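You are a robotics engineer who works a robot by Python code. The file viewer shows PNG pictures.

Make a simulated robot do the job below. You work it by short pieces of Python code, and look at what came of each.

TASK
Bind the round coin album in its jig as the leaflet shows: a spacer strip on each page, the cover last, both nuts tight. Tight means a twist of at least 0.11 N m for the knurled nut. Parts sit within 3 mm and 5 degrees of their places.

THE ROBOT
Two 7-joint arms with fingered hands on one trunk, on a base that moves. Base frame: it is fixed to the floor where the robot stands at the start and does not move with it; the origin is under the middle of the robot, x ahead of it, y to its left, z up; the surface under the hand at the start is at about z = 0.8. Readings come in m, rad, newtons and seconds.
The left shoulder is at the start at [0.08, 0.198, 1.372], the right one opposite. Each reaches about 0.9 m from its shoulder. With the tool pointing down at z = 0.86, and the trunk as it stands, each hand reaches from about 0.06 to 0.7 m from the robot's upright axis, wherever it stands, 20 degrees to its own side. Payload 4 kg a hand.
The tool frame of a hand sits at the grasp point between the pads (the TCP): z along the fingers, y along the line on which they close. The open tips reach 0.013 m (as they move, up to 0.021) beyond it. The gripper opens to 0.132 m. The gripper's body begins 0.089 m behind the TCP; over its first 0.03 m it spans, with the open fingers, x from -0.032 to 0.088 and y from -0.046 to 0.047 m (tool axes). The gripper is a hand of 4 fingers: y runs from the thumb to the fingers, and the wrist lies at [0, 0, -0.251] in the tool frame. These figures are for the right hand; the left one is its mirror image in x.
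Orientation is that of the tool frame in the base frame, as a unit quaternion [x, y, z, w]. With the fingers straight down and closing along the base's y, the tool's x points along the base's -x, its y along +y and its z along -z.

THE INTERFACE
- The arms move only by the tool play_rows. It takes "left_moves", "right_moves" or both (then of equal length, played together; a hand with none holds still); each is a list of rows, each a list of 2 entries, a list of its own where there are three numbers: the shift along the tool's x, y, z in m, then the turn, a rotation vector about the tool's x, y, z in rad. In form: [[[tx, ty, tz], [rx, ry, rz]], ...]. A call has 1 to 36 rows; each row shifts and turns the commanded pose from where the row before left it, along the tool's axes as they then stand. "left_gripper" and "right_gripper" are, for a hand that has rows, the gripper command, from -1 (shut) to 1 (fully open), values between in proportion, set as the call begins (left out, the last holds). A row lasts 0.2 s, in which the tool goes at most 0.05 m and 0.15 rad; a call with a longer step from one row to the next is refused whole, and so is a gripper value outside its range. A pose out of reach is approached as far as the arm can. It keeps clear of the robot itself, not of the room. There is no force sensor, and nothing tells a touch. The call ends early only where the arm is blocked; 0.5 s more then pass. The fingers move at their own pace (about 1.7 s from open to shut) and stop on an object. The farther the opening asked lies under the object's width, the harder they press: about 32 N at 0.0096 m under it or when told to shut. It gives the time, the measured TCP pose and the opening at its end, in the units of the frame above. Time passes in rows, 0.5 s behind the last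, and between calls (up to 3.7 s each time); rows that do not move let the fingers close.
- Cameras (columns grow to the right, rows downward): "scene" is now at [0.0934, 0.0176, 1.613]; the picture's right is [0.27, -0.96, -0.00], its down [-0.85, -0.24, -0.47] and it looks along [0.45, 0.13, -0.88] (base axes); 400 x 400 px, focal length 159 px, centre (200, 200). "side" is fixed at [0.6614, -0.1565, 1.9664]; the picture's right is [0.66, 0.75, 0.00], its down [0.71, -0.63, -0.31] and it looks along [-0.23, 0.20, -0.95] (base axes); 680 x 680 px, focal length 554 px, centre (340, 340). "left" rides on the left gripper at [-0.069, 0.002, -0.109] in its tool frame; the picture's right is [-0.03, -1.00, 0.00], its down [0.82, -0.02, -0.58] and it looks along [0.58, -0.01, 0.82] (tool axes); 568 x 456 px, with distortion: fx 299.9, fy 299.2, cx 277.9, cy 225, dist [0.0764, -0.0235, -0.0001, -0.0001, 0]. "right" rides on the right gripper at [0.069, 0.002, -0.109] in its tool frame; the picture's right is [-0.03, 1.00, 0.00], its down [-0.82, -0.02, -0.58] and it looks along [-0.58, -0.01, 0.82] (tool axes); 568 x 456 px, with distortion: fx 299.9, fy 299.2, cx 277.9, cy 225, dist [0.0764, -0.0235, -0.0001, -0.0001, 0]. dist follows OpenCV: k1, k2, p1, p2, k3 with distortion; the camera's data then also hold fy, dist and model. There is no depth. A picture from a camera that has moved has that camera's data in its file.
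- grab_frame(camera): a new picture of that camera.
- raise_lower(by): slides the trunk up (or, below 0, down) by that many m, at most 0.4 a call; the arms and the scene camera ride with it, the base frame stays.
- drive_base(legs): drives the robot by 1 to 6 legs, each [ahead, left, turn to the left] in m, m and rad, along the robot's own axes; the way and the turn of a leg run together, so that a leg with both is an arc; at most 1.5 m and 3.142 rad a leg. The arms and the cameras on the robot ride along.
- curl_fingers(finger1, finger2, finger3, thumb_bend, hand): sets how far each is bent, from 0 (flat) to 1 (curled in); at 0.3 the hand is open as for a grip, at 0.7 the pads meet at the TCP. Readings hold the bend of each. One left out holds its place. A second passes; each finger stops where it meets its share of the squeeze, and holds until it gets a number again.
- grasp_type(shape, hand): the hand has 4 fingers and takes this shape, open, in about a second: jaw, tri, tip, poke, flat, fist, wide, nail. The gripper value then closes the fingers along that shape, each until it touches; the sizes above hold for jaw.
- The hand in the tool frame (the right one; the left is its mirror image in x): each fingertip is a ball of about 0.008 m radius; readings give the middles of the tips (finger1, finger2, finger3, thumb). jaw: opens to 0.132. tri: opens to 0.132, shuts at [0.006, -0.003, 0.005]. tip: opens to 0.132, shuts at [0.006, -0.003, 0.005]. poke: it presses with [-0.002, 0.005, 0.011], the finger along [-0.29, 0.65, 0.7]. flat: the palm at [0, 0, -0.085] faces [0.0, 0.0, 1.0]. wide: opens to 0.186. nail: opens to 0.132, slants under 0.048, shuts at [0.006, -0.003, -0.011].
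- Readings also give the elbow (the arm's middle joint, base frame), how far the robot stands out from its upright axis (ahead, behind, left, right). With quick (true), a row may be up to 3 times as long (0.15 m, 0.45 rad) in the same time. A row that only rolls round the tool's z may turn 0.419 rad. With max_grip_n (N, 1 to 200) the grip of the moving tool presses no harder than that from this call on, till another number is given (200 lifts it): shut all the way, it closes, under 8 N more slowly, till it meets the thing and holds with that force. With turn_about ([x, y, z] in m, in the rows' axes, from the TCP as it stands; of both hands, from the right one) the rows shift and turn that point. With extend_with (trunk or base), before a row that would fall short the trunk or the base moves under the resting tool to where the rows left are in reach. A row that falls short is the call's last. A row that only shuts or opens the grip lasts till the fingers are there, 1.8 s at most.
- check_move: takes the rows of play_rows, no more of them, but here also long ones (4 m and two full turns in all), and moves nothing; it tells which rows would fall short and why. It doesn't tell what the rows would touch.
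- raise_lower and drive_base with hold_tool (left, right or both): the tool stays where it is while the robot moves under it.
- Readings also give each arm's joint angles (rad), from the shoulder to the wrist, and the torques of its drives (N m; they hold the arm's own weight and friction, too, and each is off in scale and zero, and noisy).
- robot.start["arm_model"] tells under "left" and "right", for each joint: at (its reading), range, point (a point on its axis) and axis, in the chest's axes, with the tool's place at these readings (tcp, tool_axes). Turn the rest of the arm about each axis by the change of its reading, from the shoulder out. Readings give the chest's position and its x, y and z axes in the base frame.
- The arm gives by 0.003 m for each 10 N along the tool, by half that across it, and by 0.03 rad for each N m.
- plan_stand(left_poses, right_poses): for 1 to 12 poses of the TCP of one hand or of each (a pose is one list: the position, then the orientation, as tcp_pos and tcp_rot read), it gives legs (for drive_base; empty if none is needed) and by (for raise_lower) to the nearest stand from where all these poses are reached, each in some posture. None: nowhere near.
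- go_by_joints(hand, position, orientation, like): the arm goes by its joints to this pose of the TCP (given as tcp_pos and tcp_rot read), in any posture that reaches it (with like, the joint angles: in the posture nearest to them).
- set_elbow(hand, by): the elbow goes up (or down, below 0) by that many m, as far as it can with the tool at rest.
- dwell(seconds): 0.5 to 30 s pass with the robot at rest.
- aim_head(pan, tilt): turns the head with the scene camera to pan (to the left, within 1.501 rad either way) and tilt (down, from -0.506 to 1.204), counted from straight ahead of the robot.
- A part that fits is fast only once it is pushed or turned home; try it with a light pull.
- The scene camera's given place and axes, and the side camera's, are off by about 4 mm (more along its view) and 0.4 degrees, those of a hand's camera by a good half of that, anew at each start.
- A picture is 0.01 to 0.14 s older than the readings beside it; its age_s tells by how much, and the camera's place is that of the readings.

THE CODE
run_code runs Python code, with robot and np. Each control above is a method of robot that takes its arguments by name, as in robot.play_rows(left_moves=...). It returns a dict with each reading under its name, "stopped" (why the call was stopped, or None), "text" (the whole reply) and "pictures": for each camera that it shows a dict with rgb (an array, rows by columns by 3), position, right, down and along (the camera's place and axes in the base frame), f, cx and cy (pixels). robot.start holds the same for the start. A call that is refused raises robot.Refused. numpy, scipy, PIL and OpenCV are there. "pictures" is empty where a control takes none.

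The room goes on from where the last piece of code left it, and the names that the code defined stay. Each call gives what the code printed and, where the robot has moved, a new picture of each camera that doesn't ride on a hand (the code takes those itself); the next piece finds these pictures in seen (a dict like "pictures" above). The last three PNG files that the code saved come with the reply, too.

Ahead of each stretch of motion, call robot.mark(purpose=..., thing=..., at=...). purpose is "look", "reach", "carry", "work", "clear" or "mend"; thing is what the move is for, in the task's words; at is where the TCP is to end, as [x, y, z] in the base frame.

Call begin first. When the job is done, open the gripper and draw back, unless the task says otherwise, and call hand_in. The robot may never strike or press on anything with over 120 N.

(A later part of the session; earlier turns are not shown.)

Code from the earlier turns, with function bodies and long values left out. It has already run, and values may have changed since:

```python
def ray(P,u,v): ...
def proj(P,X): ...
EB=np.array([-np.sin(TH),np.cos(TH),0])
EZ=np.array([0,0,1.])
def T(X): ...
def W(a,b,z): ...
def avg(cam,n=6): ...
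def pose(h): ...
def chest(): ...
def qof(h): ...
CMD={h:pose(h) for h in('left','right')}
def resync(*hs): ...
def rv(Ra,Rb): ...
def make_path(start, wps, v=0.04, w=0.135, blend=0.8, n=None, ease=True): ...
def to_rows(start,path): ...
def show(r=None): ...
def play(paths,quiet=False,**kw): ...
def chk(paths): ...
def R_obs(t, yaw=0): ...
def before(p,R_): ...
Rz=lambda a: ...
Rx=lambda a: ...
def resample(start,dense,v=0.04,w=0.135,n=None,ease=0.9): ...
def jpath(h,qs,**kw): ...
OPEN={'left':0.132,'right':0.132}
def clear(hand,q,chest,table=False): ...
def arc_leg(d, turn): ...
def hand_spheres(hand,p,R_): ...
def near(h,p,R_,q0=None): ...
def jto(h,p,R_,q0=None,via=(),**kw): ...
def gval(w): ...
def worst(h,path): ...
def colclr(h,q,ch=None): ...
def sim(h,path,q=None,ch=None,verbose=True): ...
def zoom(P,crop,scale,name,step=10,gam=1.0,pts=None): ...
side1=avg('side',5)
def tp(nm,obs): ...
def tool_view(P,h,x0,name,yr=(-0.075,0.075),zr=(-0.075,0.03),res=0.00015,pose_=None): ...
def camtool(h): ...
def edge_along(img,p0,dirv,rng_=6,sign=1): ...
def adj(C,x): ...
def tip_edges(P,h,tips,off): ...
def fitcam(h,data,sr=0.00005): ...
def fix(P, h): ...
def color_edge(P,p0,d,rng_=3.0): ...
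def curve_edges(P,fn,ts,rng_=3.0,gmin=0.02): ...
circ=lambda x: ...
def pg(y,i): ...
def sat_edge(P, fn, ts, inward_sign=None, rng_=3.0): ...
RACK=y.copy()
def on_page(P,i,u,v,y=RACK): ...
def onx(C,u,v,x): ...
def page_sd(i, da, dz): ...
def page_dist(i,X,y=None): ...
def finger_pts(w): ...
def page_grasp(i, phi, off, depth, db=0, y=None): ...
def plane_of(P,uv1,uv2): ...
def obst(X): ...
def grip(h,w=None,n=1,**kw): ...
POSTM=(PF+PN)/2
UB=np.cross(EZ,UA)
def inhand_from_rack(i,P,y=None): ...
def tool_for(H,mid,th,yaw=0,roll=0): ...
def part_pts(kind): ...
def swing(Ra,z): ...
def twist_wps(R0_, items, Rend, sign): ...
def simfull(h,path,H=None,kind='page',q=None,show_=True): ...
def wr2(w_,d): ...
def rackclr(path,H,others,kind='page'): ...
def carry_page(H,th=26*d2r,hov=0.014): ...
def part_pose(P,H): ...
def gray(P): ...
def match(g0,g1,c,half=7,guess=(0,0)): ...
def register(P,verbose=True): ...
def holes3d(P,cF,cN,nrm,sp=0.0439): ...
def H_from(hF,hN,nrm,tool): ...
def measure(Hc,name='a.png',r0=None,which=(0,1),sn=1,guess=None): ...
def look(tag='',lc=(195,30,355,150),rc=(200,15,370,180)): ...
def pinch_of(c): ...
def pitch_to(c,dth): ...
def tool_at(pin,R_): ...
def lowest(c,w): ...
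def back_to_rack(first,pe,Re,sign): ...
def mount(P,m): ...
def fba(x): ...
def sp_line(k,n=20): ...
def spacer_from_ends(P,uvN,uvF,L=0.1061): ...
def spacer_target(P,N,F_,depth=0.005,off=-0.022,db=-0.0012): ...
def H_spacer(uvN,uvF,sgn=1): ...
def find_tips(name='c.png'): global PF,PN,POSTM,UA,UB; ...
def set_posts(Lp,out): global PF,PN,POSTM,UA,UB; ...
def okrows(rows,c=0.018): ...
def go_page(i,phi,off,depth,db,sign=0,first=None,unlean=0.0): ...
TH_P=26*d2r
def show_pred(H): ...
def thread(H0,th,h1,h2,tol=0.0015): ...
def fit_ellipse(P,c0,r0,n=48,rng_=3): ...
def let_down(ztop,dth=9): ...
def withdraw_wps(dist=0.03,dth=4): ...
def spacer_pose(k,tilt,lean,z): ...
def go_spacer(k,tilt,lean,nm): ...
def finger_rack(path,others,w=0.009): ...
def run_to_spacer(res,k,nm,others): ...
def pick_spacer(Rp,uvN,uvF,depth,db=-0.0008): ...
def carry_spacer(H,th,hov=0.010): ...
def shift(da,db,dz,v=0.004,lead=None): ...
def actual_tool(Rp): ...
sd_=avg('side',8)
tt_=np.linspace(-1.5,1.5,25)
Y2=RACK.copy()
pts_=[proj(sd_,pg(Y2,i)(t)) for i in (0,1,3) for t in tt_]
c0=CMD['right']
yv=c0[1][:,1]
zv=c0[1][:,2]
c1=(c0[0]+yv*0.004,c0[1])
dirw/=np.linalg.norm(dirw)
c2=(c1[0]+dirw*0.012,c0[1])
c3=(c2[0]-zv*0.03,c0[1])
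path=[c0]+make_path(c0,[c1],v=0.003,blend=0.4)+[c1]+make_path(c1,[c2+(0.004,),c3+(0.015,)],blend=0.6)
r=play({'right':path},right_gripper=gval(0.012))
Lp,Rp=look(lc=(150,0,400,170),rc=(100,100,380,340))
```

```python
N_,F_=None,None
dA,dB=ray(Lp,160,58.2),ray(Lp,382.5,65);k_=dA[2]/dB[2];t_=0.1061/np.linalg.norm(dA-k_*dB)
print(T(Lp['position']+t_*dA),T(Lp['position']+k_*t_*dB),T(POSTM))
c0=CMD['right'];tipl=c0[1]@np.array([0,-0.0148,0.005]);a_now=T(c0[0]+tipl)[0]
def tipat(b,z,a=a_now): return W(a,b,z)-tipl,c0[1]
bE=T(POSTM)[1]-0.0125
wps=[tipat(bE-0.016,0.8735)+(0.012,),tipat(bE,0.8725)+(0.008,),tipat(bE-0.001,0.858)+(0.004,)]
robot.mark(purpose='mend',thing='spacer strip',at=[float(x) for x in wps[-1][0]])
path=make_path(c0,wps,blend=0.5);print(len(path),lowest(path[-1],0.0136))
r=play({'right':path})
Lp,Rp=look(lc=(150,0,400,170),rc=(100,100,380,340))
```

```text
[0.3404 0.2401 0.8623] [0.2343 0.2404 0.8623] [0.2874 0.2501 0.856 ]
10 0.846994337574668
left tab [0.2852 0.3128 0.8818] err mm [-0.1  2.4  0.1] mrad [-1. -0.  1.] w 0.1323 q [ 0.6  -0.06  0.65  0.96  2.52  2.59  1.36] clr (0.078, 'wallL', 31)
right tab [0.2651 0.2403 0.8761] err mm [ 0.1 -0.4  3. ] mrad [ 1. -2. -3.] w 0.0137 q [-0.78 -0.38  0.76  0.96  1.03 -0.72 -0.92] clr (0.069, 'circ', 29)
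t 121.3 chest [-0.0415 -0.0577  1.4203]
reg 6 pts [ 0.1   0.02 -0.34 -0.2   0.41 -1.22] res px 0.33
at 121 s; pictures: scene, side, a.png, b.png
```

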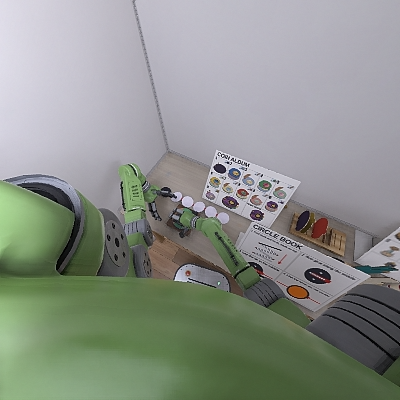

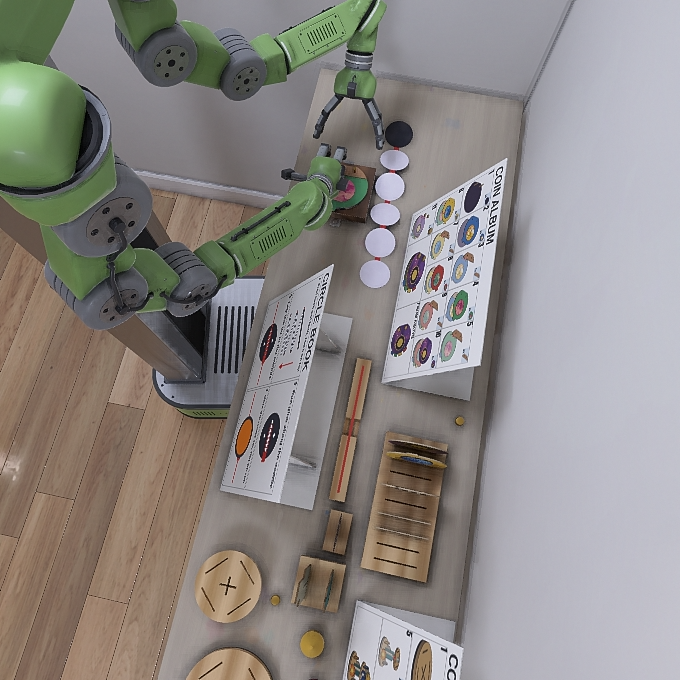

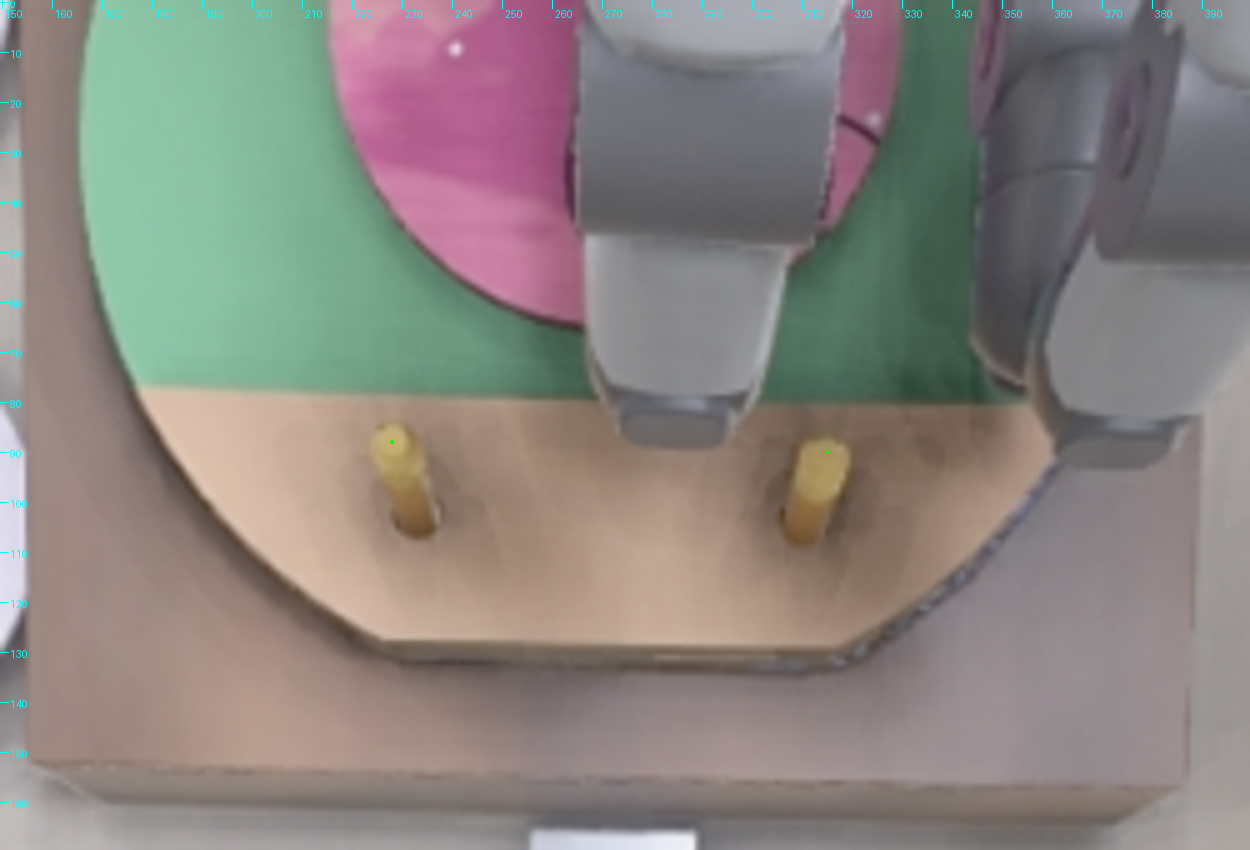

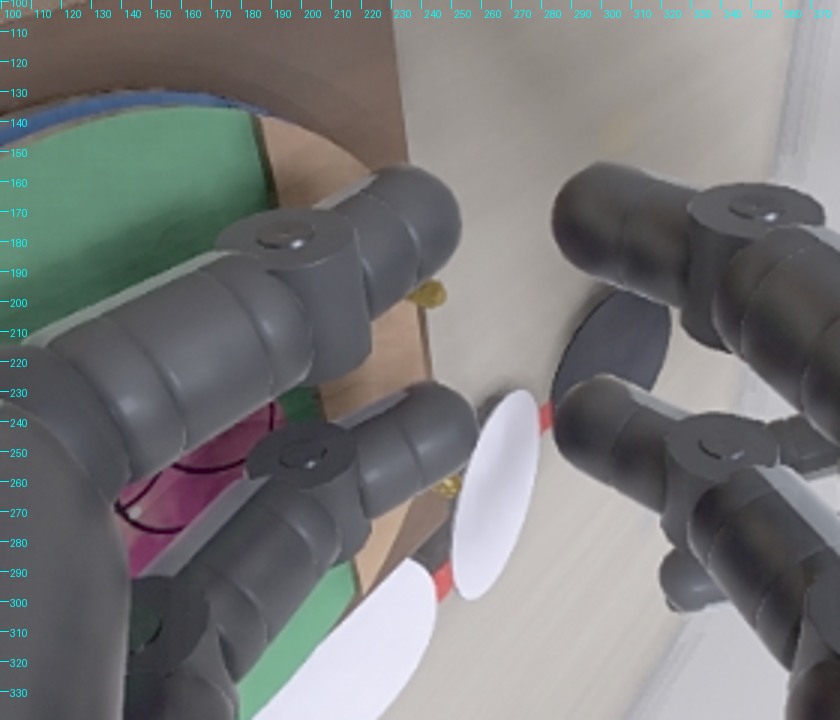

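```python
c0=CMD['right']
first=[(c0[0]+EZ*0.02-EB*0.022,c0[1],0.025),(c0[0]+EZ*0.045-EB*0.055,c0[1],0.04)]
pG,RG,upP,pathR,rows=go_page(1,11,0.0,0.0515,-0.0015,first=first,unlean=0.0)
r=chk({'right':pathR+[(pG,RG)]})
print(okrows(rows),'fingers to cover on path',finger_rack(pathR,[0]),'to yellow',finger_rack(pathR,[1]),'red',finger_rack(pathR+[(pG,RG)],[3]))
for db in (0,-0.002,-0.004,-0.006,-0.008):
    print(db,finger_rack([(pG+EB*db,RG)],[0]),finger_rack([(pG+EB*db+upP*0.006,RG)],[0]),finger_rack([(pG+EB*db+upP*0.006,RG)],[1]))
```

```text
inside [0.005996881119163104, 0.005444981899004012] [ 0.568  -0.3905  0.9209]
rows 24 min clr (0.036, 'wall', 31) part 9 col 0.018 e 0.0001 dq 0.21
tool z [-0.1908  0.     -0.9816] q end [ 0.49  0.64  0.34  0.54  0.66 -2.1  -1.12]
every row is in reach
right fingertips at the last pose, as now bent (base frame): [[0.665, 0.029, 0.922], [0.694, 0.05, 0.915], [0.71, 0.027, 0.915], [0.681, 0.006, 0.922]]
True fingers to cover on path 0.0144 to yellow 0.0063 red 0.0254
0 -0.0037 -0.0001 0.0016
-0.002 -0.0026 0.0013 -0.0004
-0.004 -0.0011 0.0027 -0.0024
-0.006 0.0003 0.0042 -0.0044
-0.008 0.0017 0.0056 -0.0064
at 121 s; pictures: scene, side
```

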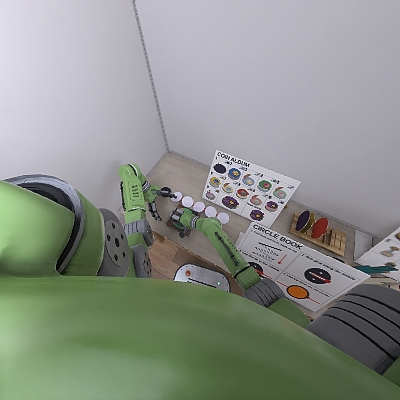

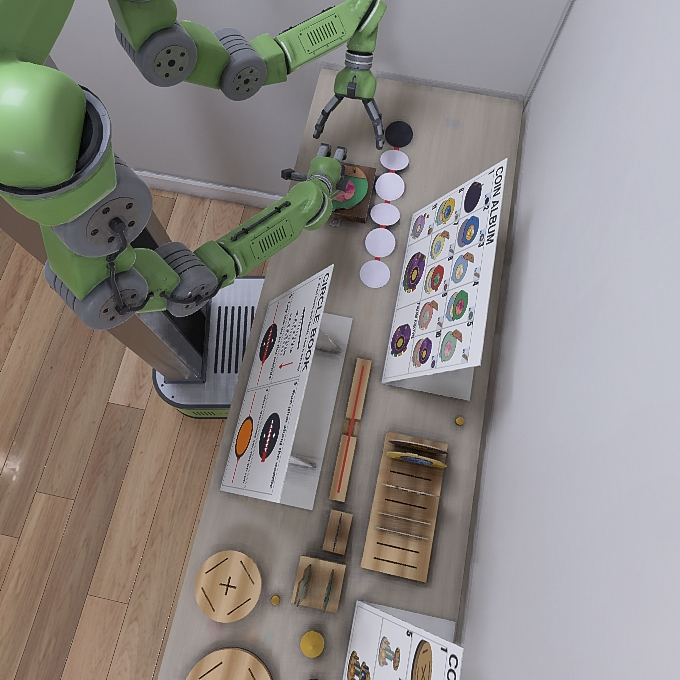

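```python
pG,RG,upP,pathR,rows=go_page(1,11,0.0,0.0515,-0.0015,first=first,unlean=-0.03)
print(T(RG[:,2]),okrows(rows))
if T(RG[:,2])[1]<0:
    pG,RG,upP,pathR,rows=go_page(1,11,0.0,0.0515,-0.0015,first=first,unlean=0.03)
print(T(RG[:,2]),okrows(rows))
r=chk({'right':pathR+[(pG,RG)]})
if okrows(rows) and r['text'].startswith('every'):
    robot.mark(purpose='reach',thing='yellow page',at=[float(x) for x in pG])
    r=play({'right':pathR},right_gripper=gval(0.009));OPEN['right']=0.009
    Rp=fix(avg('right',3),'right');print('tool-cmd',1000*T(Rp['toolp']-CMD['right'][0]))
    zoom(Rp,(170,60,400,340),4,'b.png',gam=0.7,pts=[proj(Rp,pg(RACK,i)(t)) for i in (0,1,3) for t in np.linspace(-1.2,1.2,25)])
    Lp,out=find_tips()
```

```text
inside [0.005996881119163104, 0.005444981899004012] [ 0.568  -0.3905  0.9209]
rows 24 min clr (0.036, 'wall', 31) part 9 col 0.018 e 0.0001 dq 0.21
tool z [-0.1908  0.0295 -0.9812] q end [ 0.5   0.65  0.32  0.53  0.69 -2.1  -1.14]
[-0.1908  0.0295 -0.9812] True
[-0.1908  0.0295 -0.9812] True
every row is in reach
right fingertips at the last pose, as now bent (base frame): [[0.665, 0.029, 0.922], [0.694, 0.05, 0.915], [0.71, 0.027, 0.914], [0.681, 0.006, 0.921]]
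left tab [0.2851 0.31   0.8824] err mm [-0.2 -0.4  0.7] mrad [-3.  1.  1.] w 0.1323 q [ 0.6  -0.07  0.66  0.97  2.52  2.59  1.36] clr (0.079, 'wallL', 31)
right tab [ 0.5688 -0.3909  0.9501] err mm [ 0.9 -0.3  1.2] mrad [ 3. -0. -3.] w 0.0082 q [ 0.5   0.56  0.53  0.49  0.76 -2.21 -1.07] clr (0.036, 'wall', 31)
t 127.1 chest [-0.0389 -0.0598  1.4199]
tool-cmd [ 0.7345 -0.3085  0.3702]
reg 6 pts [-0.43  0.97  1.05  0.14  0.87  1.33] res px 0.24
at 127 s; pictures: scene, side, b.png, c.png
```

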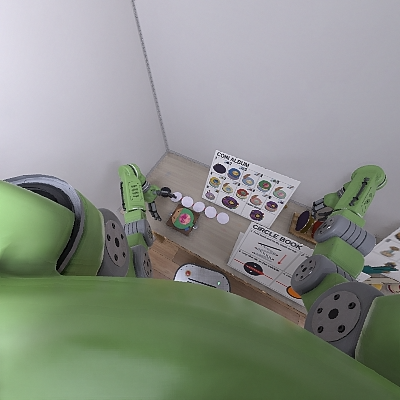

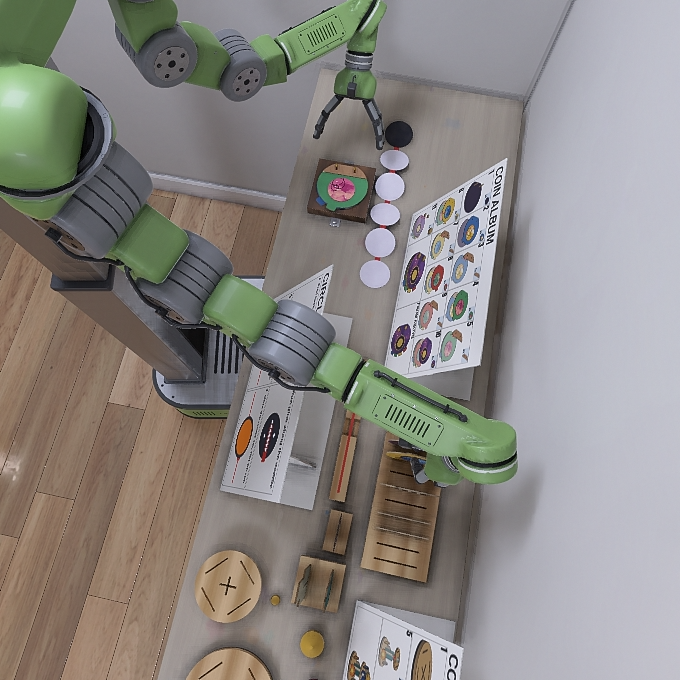

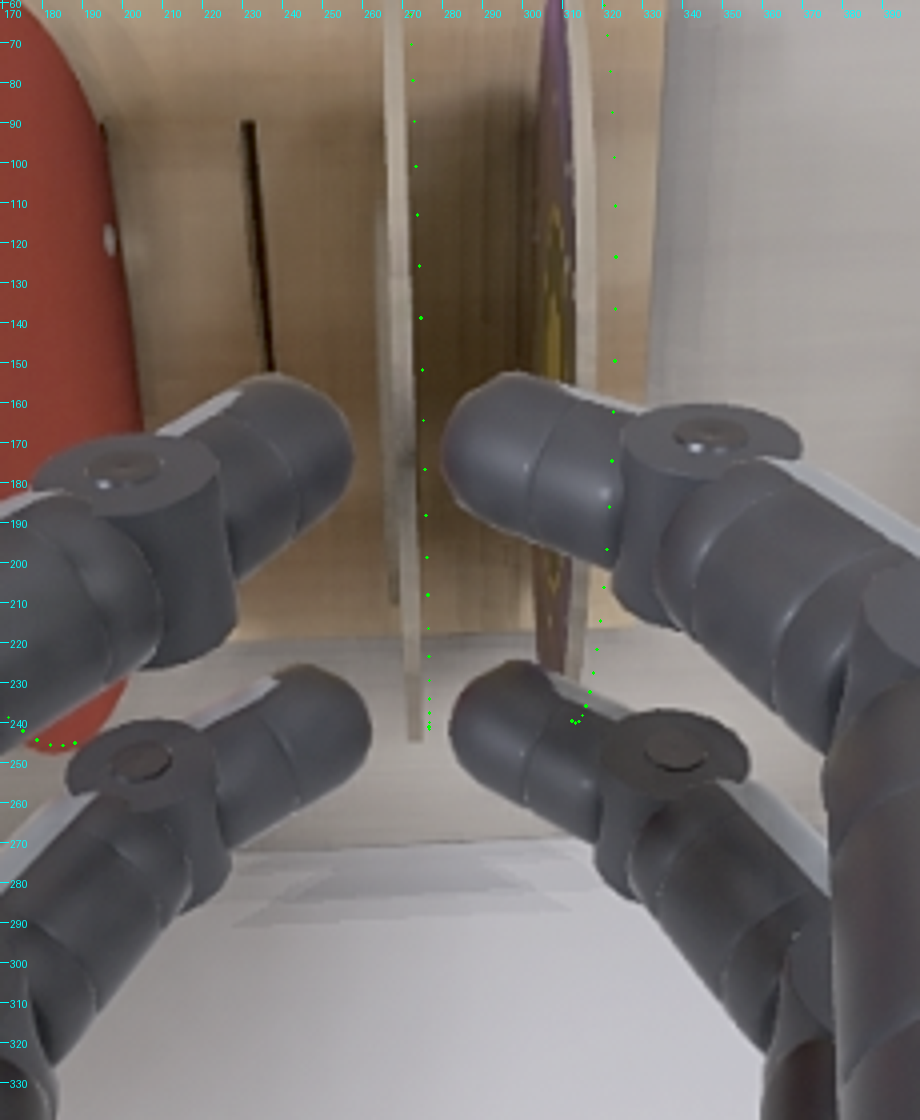

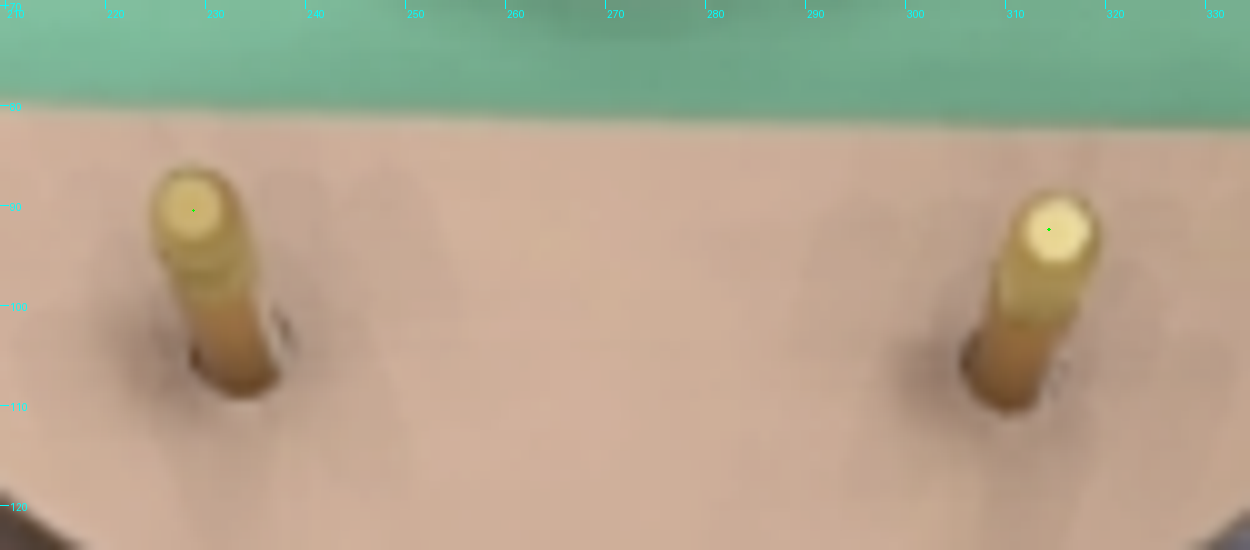

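```python
set_posts(Lp,[(228.6,90.1),(315.3,92.4)])
c0=CMD['right'];corr=-(Rp['toolp']-c0[0]);corr=corr-EB*(corr@EB)
tg=pG+corr-EB*0.0042
path=make_path(c0,[(pG+corr+upP*0.007-EB*0.0003,RG,0.01),(tg,RG,0.004)],blend=0.6)
r=play({'right':path},quiet=True);print(r['stopped'])
Rp=fix(avg('right',2),'right');print('tool-cmd',1000*T(Rp['toolp']-CMD['right'][0]),'tool-pG',1000*T(Rp['toolp']-pG))
if not r['stopped']:
    grip('right');OPEN['right']=0.003
    Rq=fix(avg('right',3),'right');print('tool-cmd',1000*T(Rq['toolp']-CMD['right'][0]))
    zoom(Rq,(170,20,400,340),4,'b.png',gam=0.7,pts=[proj(Rq,pg(RACK,i)(t)) for i in (0,1,3) for t in np.linspace(-1.2,1.2,25)])
    H=inhand_from_rack(1,Rp);H=(H[0]+np.array([-0.0015,0,-0.001]),H[1]);print(H)
    pathR=carry_page(H,th=TH_P,hov=0.02);rows=simfull('right',pathR,H,'page',show_=0);print('rack',rackclr(pathR,H,[0,3]),okrows(rows));r=chk({'right':pathR})
```

```text
posts moved mm [ 0.12 -0.13  0.  ] [ 0.15 -0.02  0.  ] sp 0.04374827941877484
None
tool-cmd [-0.9184 -0.811   0.546 ] tool-pG [-1.6529 -5.011   0.1758]
right width 0.0 tips [[0.018, 0.0066, 0.0052], [-0.0181, 0.0073, 0.0051], [-0.0182, -0.0047, 0.0049], [0.0196, -0.0053, 0.0041]] stopped None
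tool-cmd [-0.9379 -0.6576  0.5463]
(array([-0.0109,  0.    ,  0.0948]), array([[ 0.9814, -0.1922,  0.    ],
       [ 0.    ,  0.    , -1.    ],
       [ 0.1922,  0.9814,  0.    ]]))
rows 34 min clr (0.032, 'circ', 31) part 0.044 col 0.013 e 0.0001 dq 0.23
rack 0.0265 True
every row is in reach
right fingertips at the last pose, as now bent (base frame): [[0.141, 0.309, 0.912], [0.109, 0.292, 0.909], [0.106, 0.297, 0.92], [0.139, 0.313, 0.924]]
at 130 s; pictures: scene, side, b.png
```

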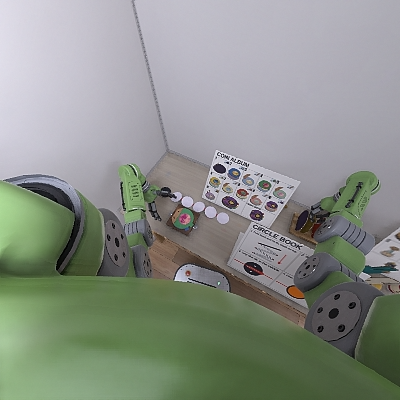

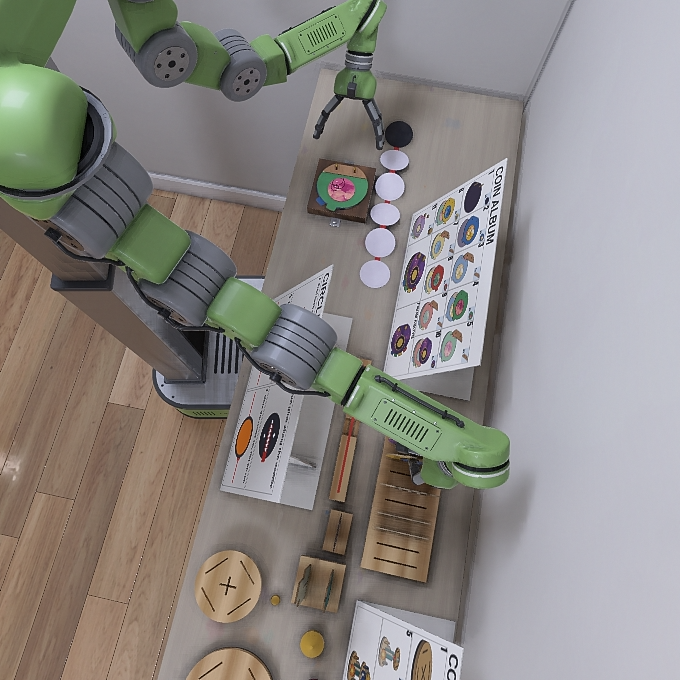

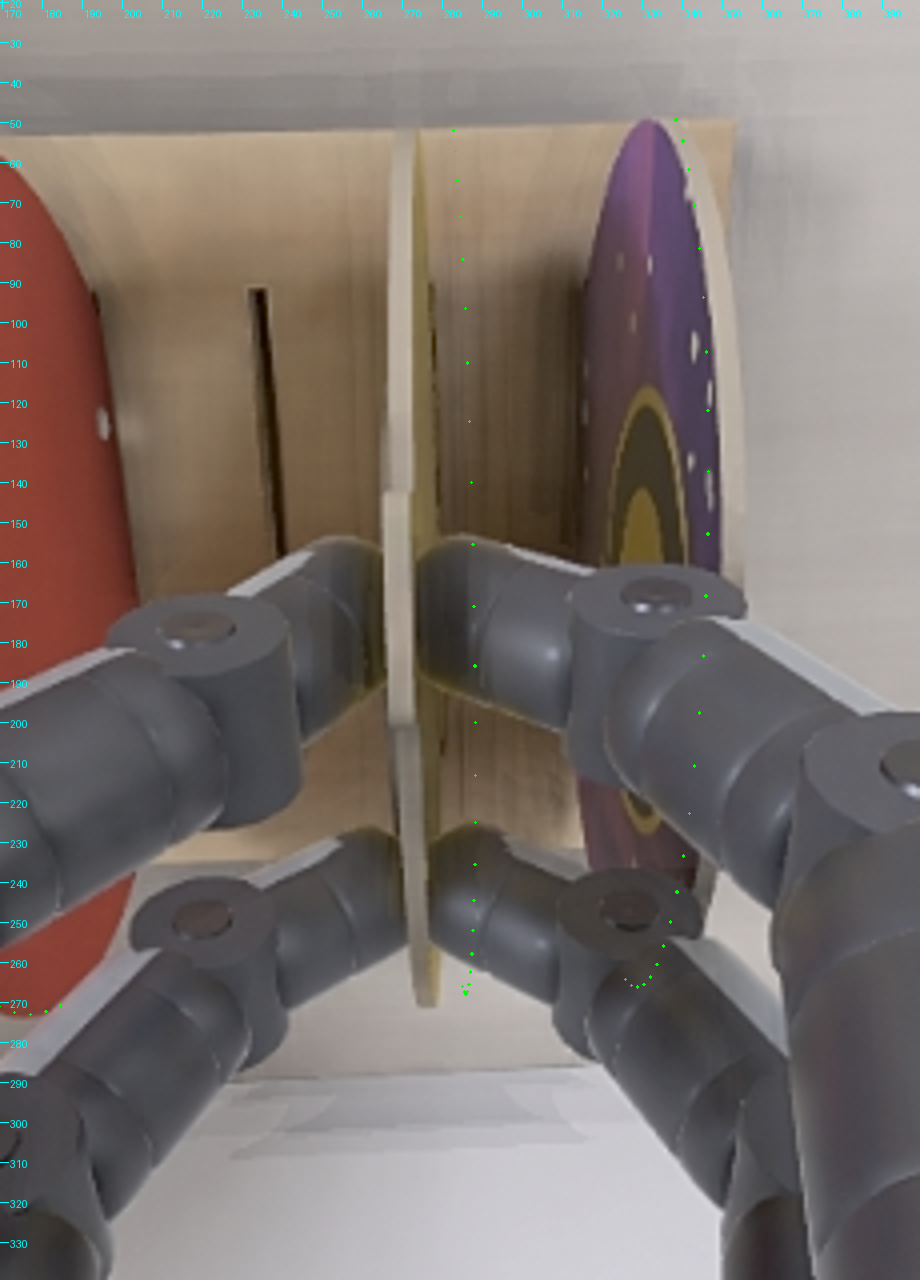

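```python
upP=W(0,-0.04,1);upP/=np.linalg.norm(upP)
pathR=carry_page(H,th=TH_P,hov=0.018);rows=simfull('right',pathR,H,'page',show_=0)
if okrows(rows):
    robot.mark(purpose='carry',thing='yellow page',at=[float(x) for x in tool_for(H,POSTM-EZ*0.005,TH_P)[0]])
    r=play({'right':pathR})
    Lp,Rp=show_pred(H)
```

```text
rows 34 min clr (0.031, 'circ', 31) part 0.044 col 0.013 e 0.0001 dq 0.23
left tab [0.2846 0.3116 0.8807] err mm [-0.7  1.2 -1. ] mrad [-1. -0.  1.] w 0.1323 q [ 0.6  -0.08  0.69  0.95  2.51  2.6   1.36] clr (0.079, 'wallL', 31)
right tab [0.2789 0.1649 0.9171] err mm [-1.2  0.4  1.4] mrad [-3. -4. -4.] w 0.0 q [-0.65 -0.86  1.18  0.94  1.36 -0.56  1.78] clr (0.032, 'circ', 31)
t 137.5 chest [-0.0405 -0.0594  1.4148]
reg 6 pts [-1.84  0.19  0.25  0.75  0.38  0.49] res px 0.32
[array([221.6254,  70.6165]), array([321.0363,  73.269 ])]
at 138 s; pictures: scene, side, a.png, b.png
```

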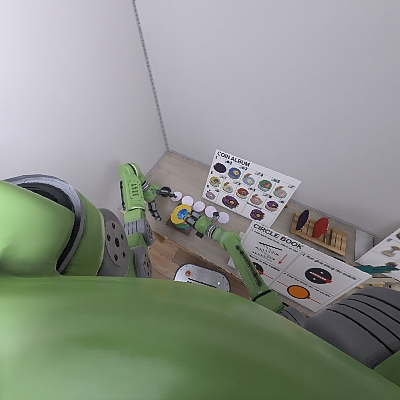

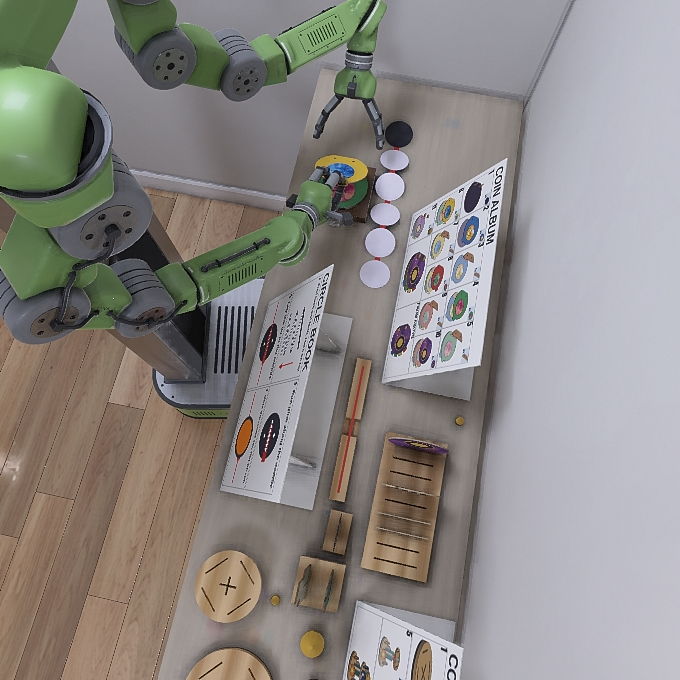

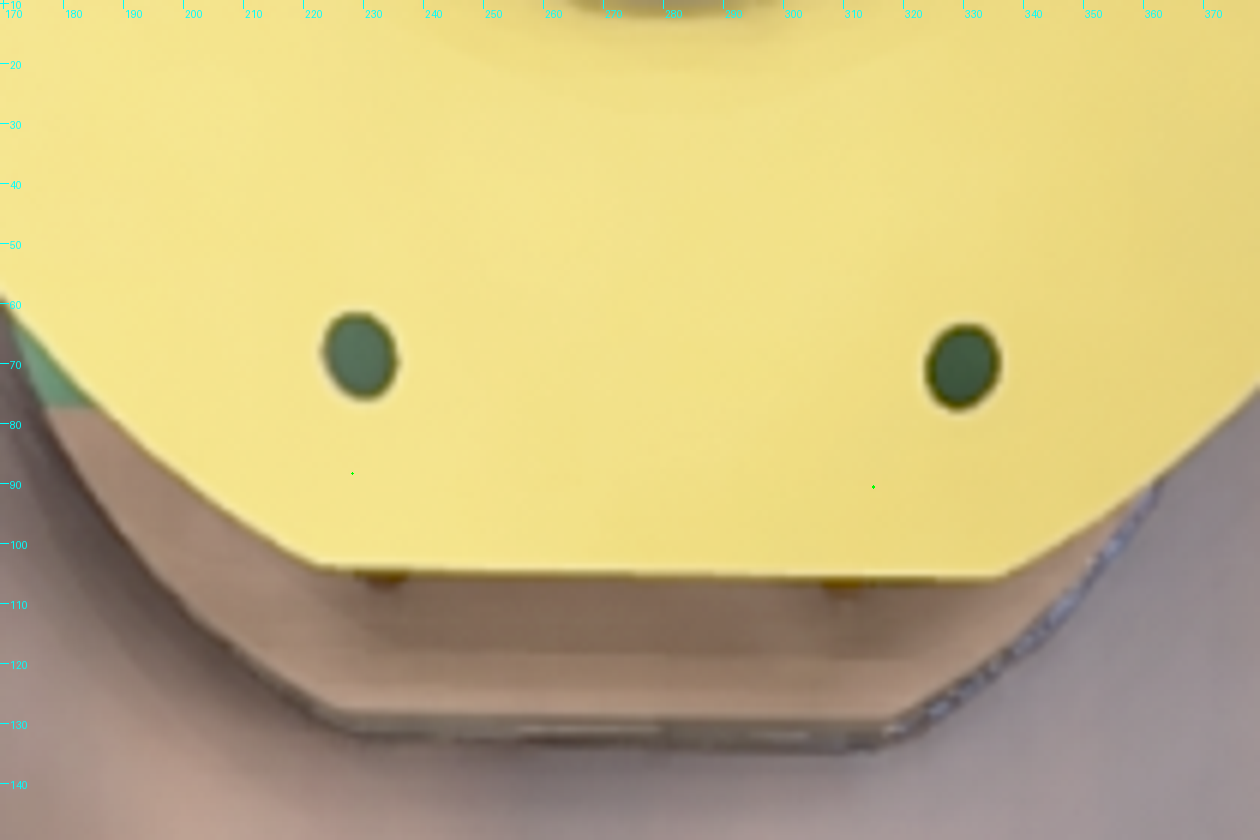

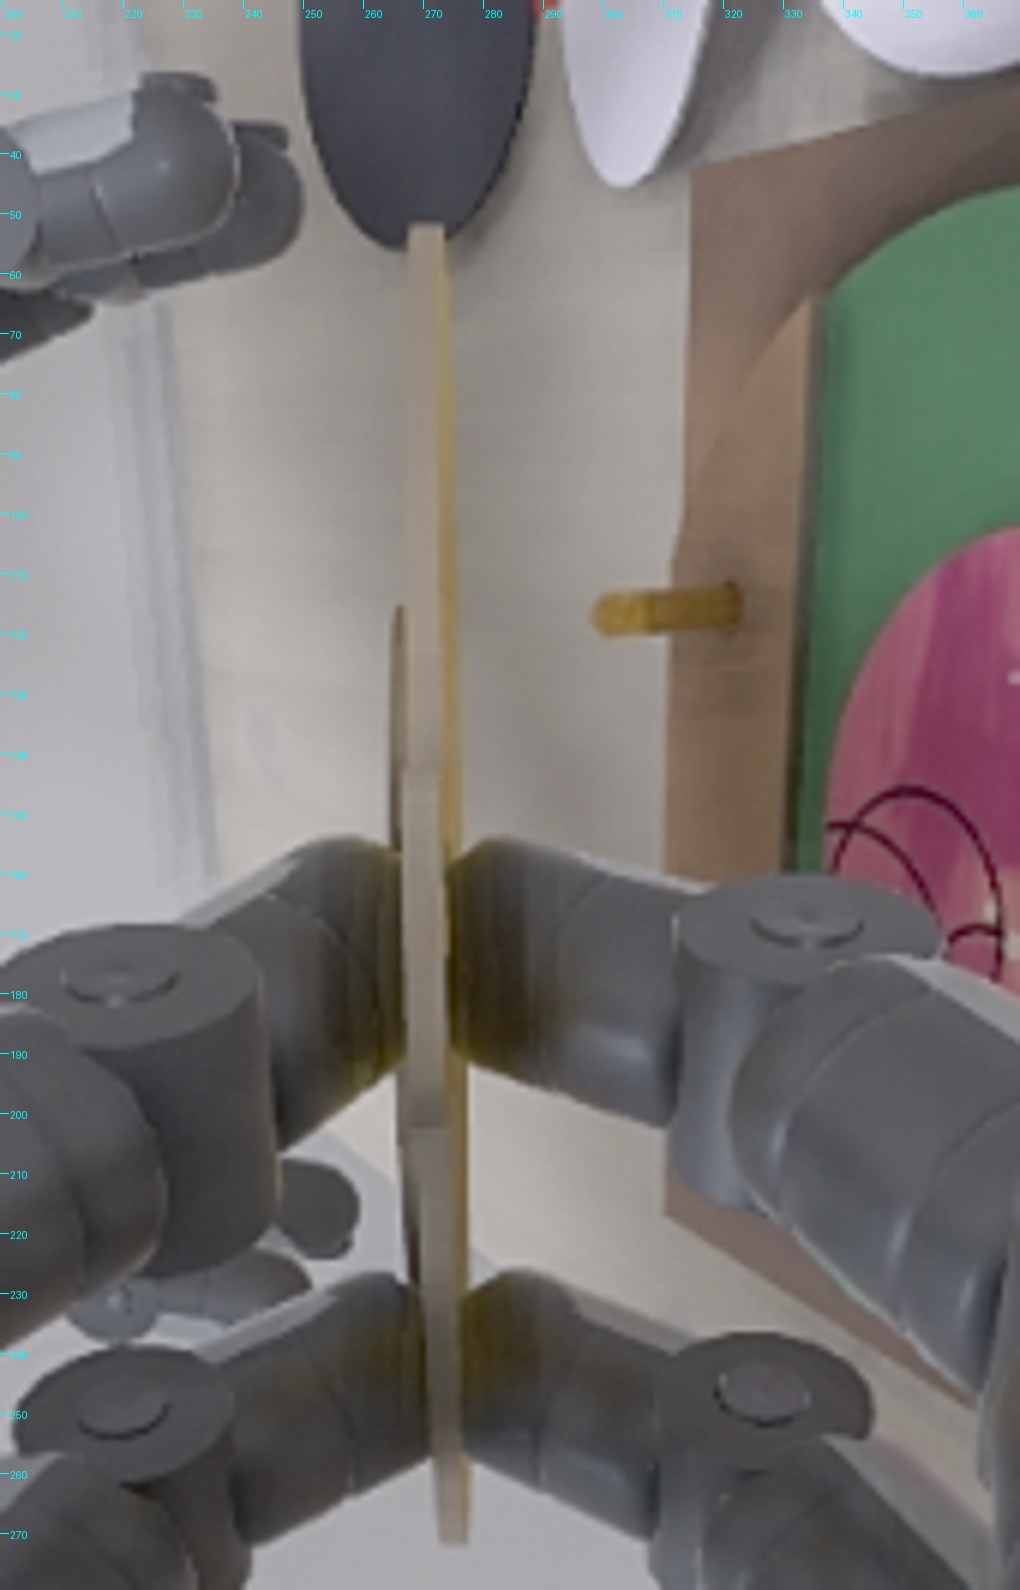

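```python
Hc,Lp,Rp,hh=measure(H,guess=[(229.5,68.7),(330,70.5)])
```

```text
reg 6 pts [-1.84  0.17  0.21  0.82  0.37  0.52] res px 0.32
hole [229.55  68.75] [ 12.1  15.  160.6] pred [229.5  68.7]
hole [329.96  70.66] [12.4 14.6 23.2] pred [330.   70.5]
holes - tips mm [-3.6  -0.12 19.65] [-3.75 -0.38 19.64] off tool plane mm 0.02
at 138 s; pictures: a.png
```

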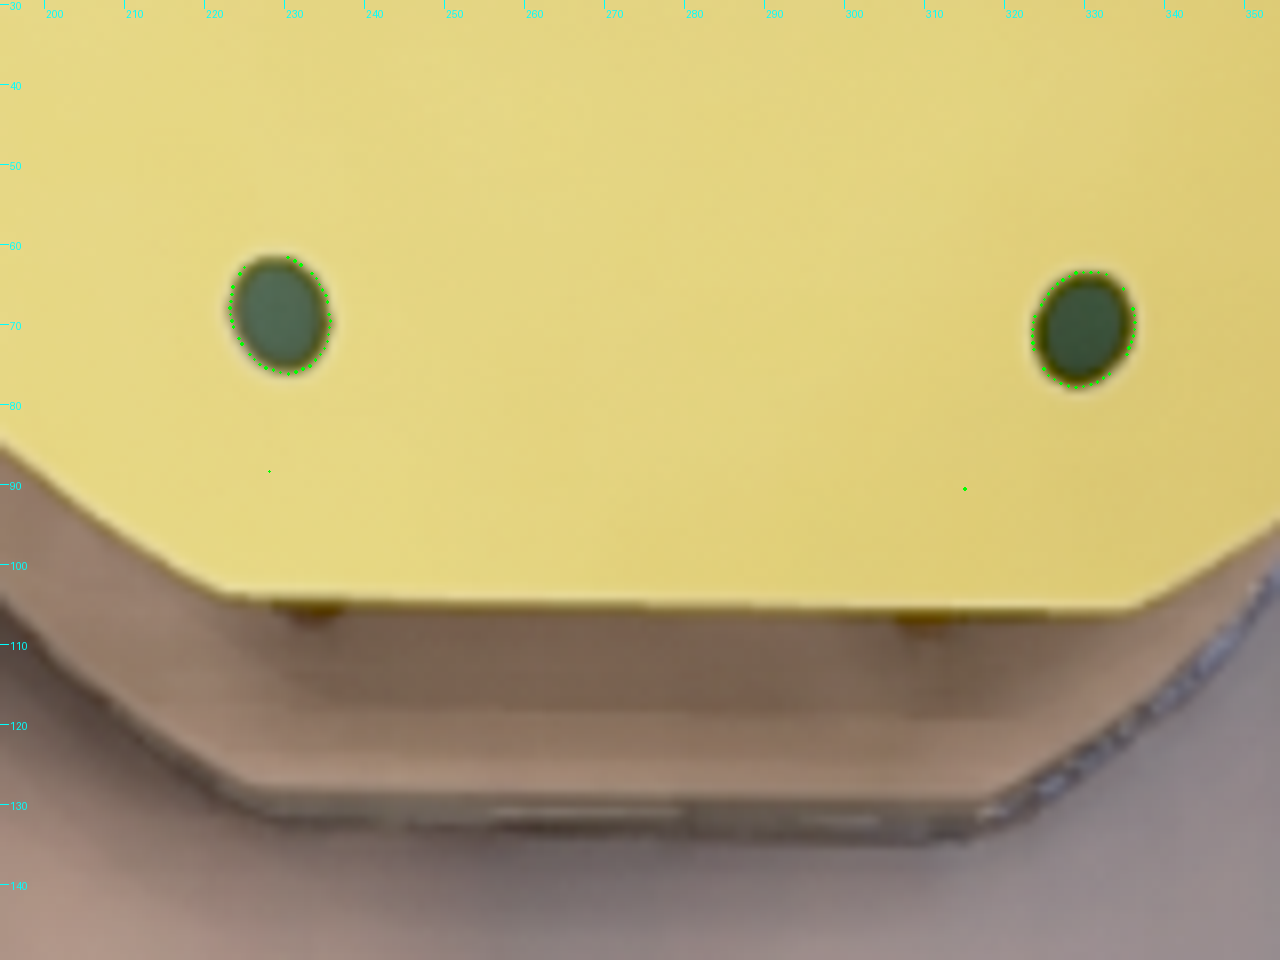

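```python
r=shift(0.0032,0.0005,-0.0155,v=0.006);print(r['stopped'])
Hc,Lp,Rp,hh=measure(Hc)
zoom(Rp,(200,15,370,280),5,'b.png',gam=0.6)
```

```text
None
reg 6 pts [-1.8   0.24  0.1   0.56  0.75  0.65] res px 0.27
hole [227.6   86.05] [ 10.7  13.  155.8] pred [227.5  85.5]
hole [316.8   87.94] [10.7 13.6 18.2] pred [317.5  87.3]
holes - tips mm [-0.26  0.25  3.19] [-0.41  0.03  3.16] off tool plane mm -0.68
at 139 s; pictures: scene, side, a.png, b.png
```

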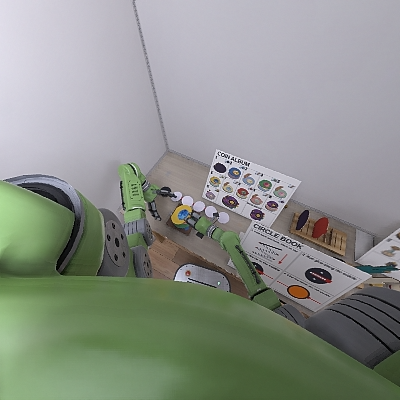

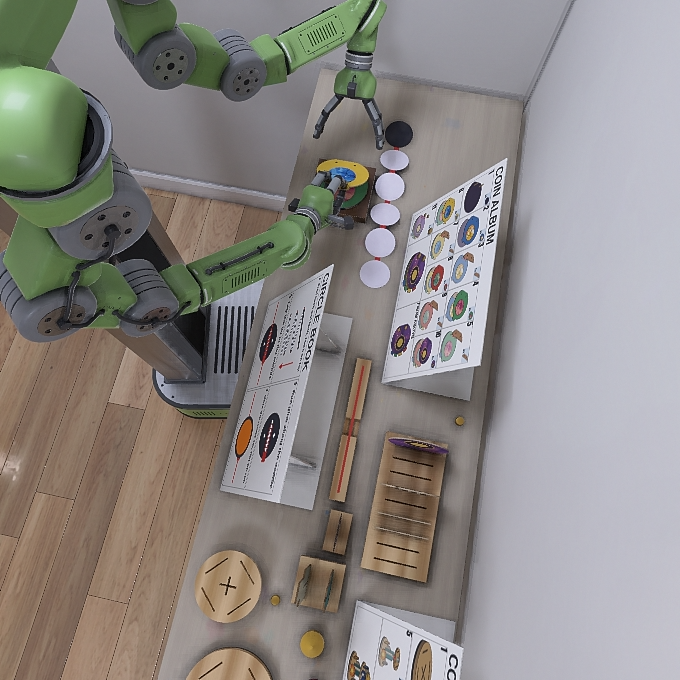

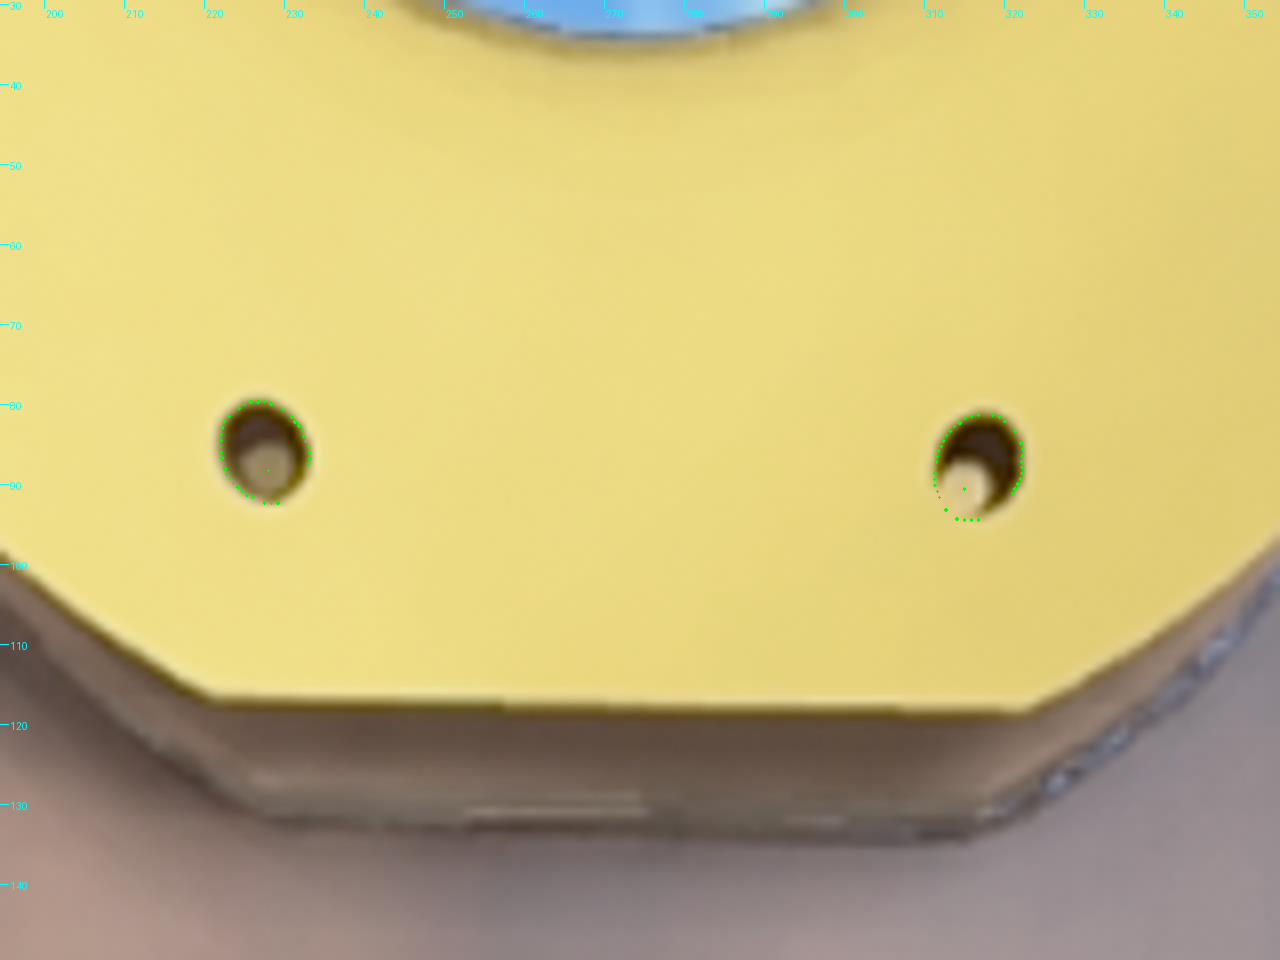

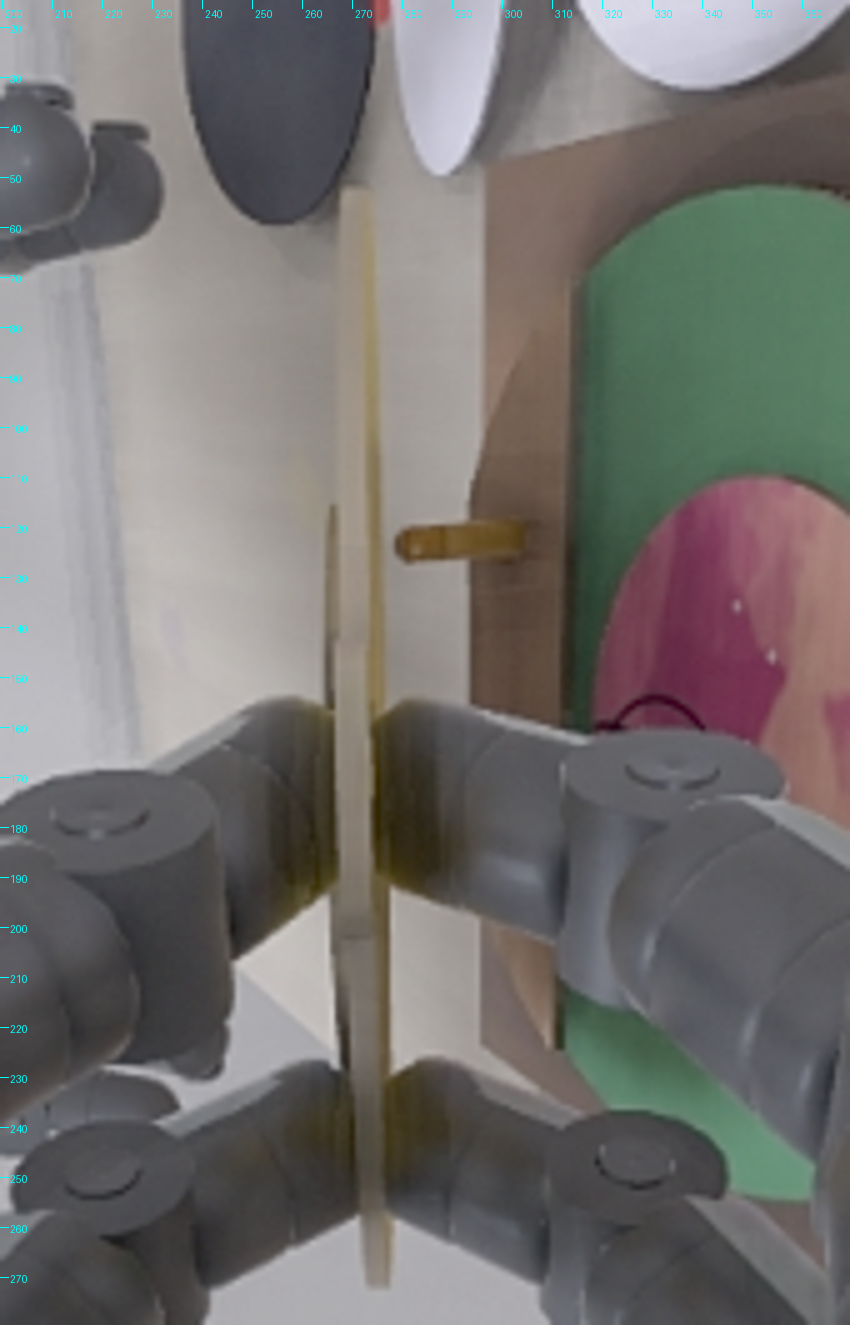

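```python
r=shift(0.0003,0.0002,-0.008,v=0.004);print(r['stopped'])
Lp,Rp=look(rc=(200,15,370,280));print('tool-cmd',1000*T(Rp['toolp']-CMD['right'][0]))
```

```text
None
reg 6 pts [-1.68  0.39 -0.82 -0.17  0.89  0.29] res px 0.56
tool-cmd [-0.2633 -0.4514  1.9517]
at 140 s; pictures: scene, side, a.png, b.png
```

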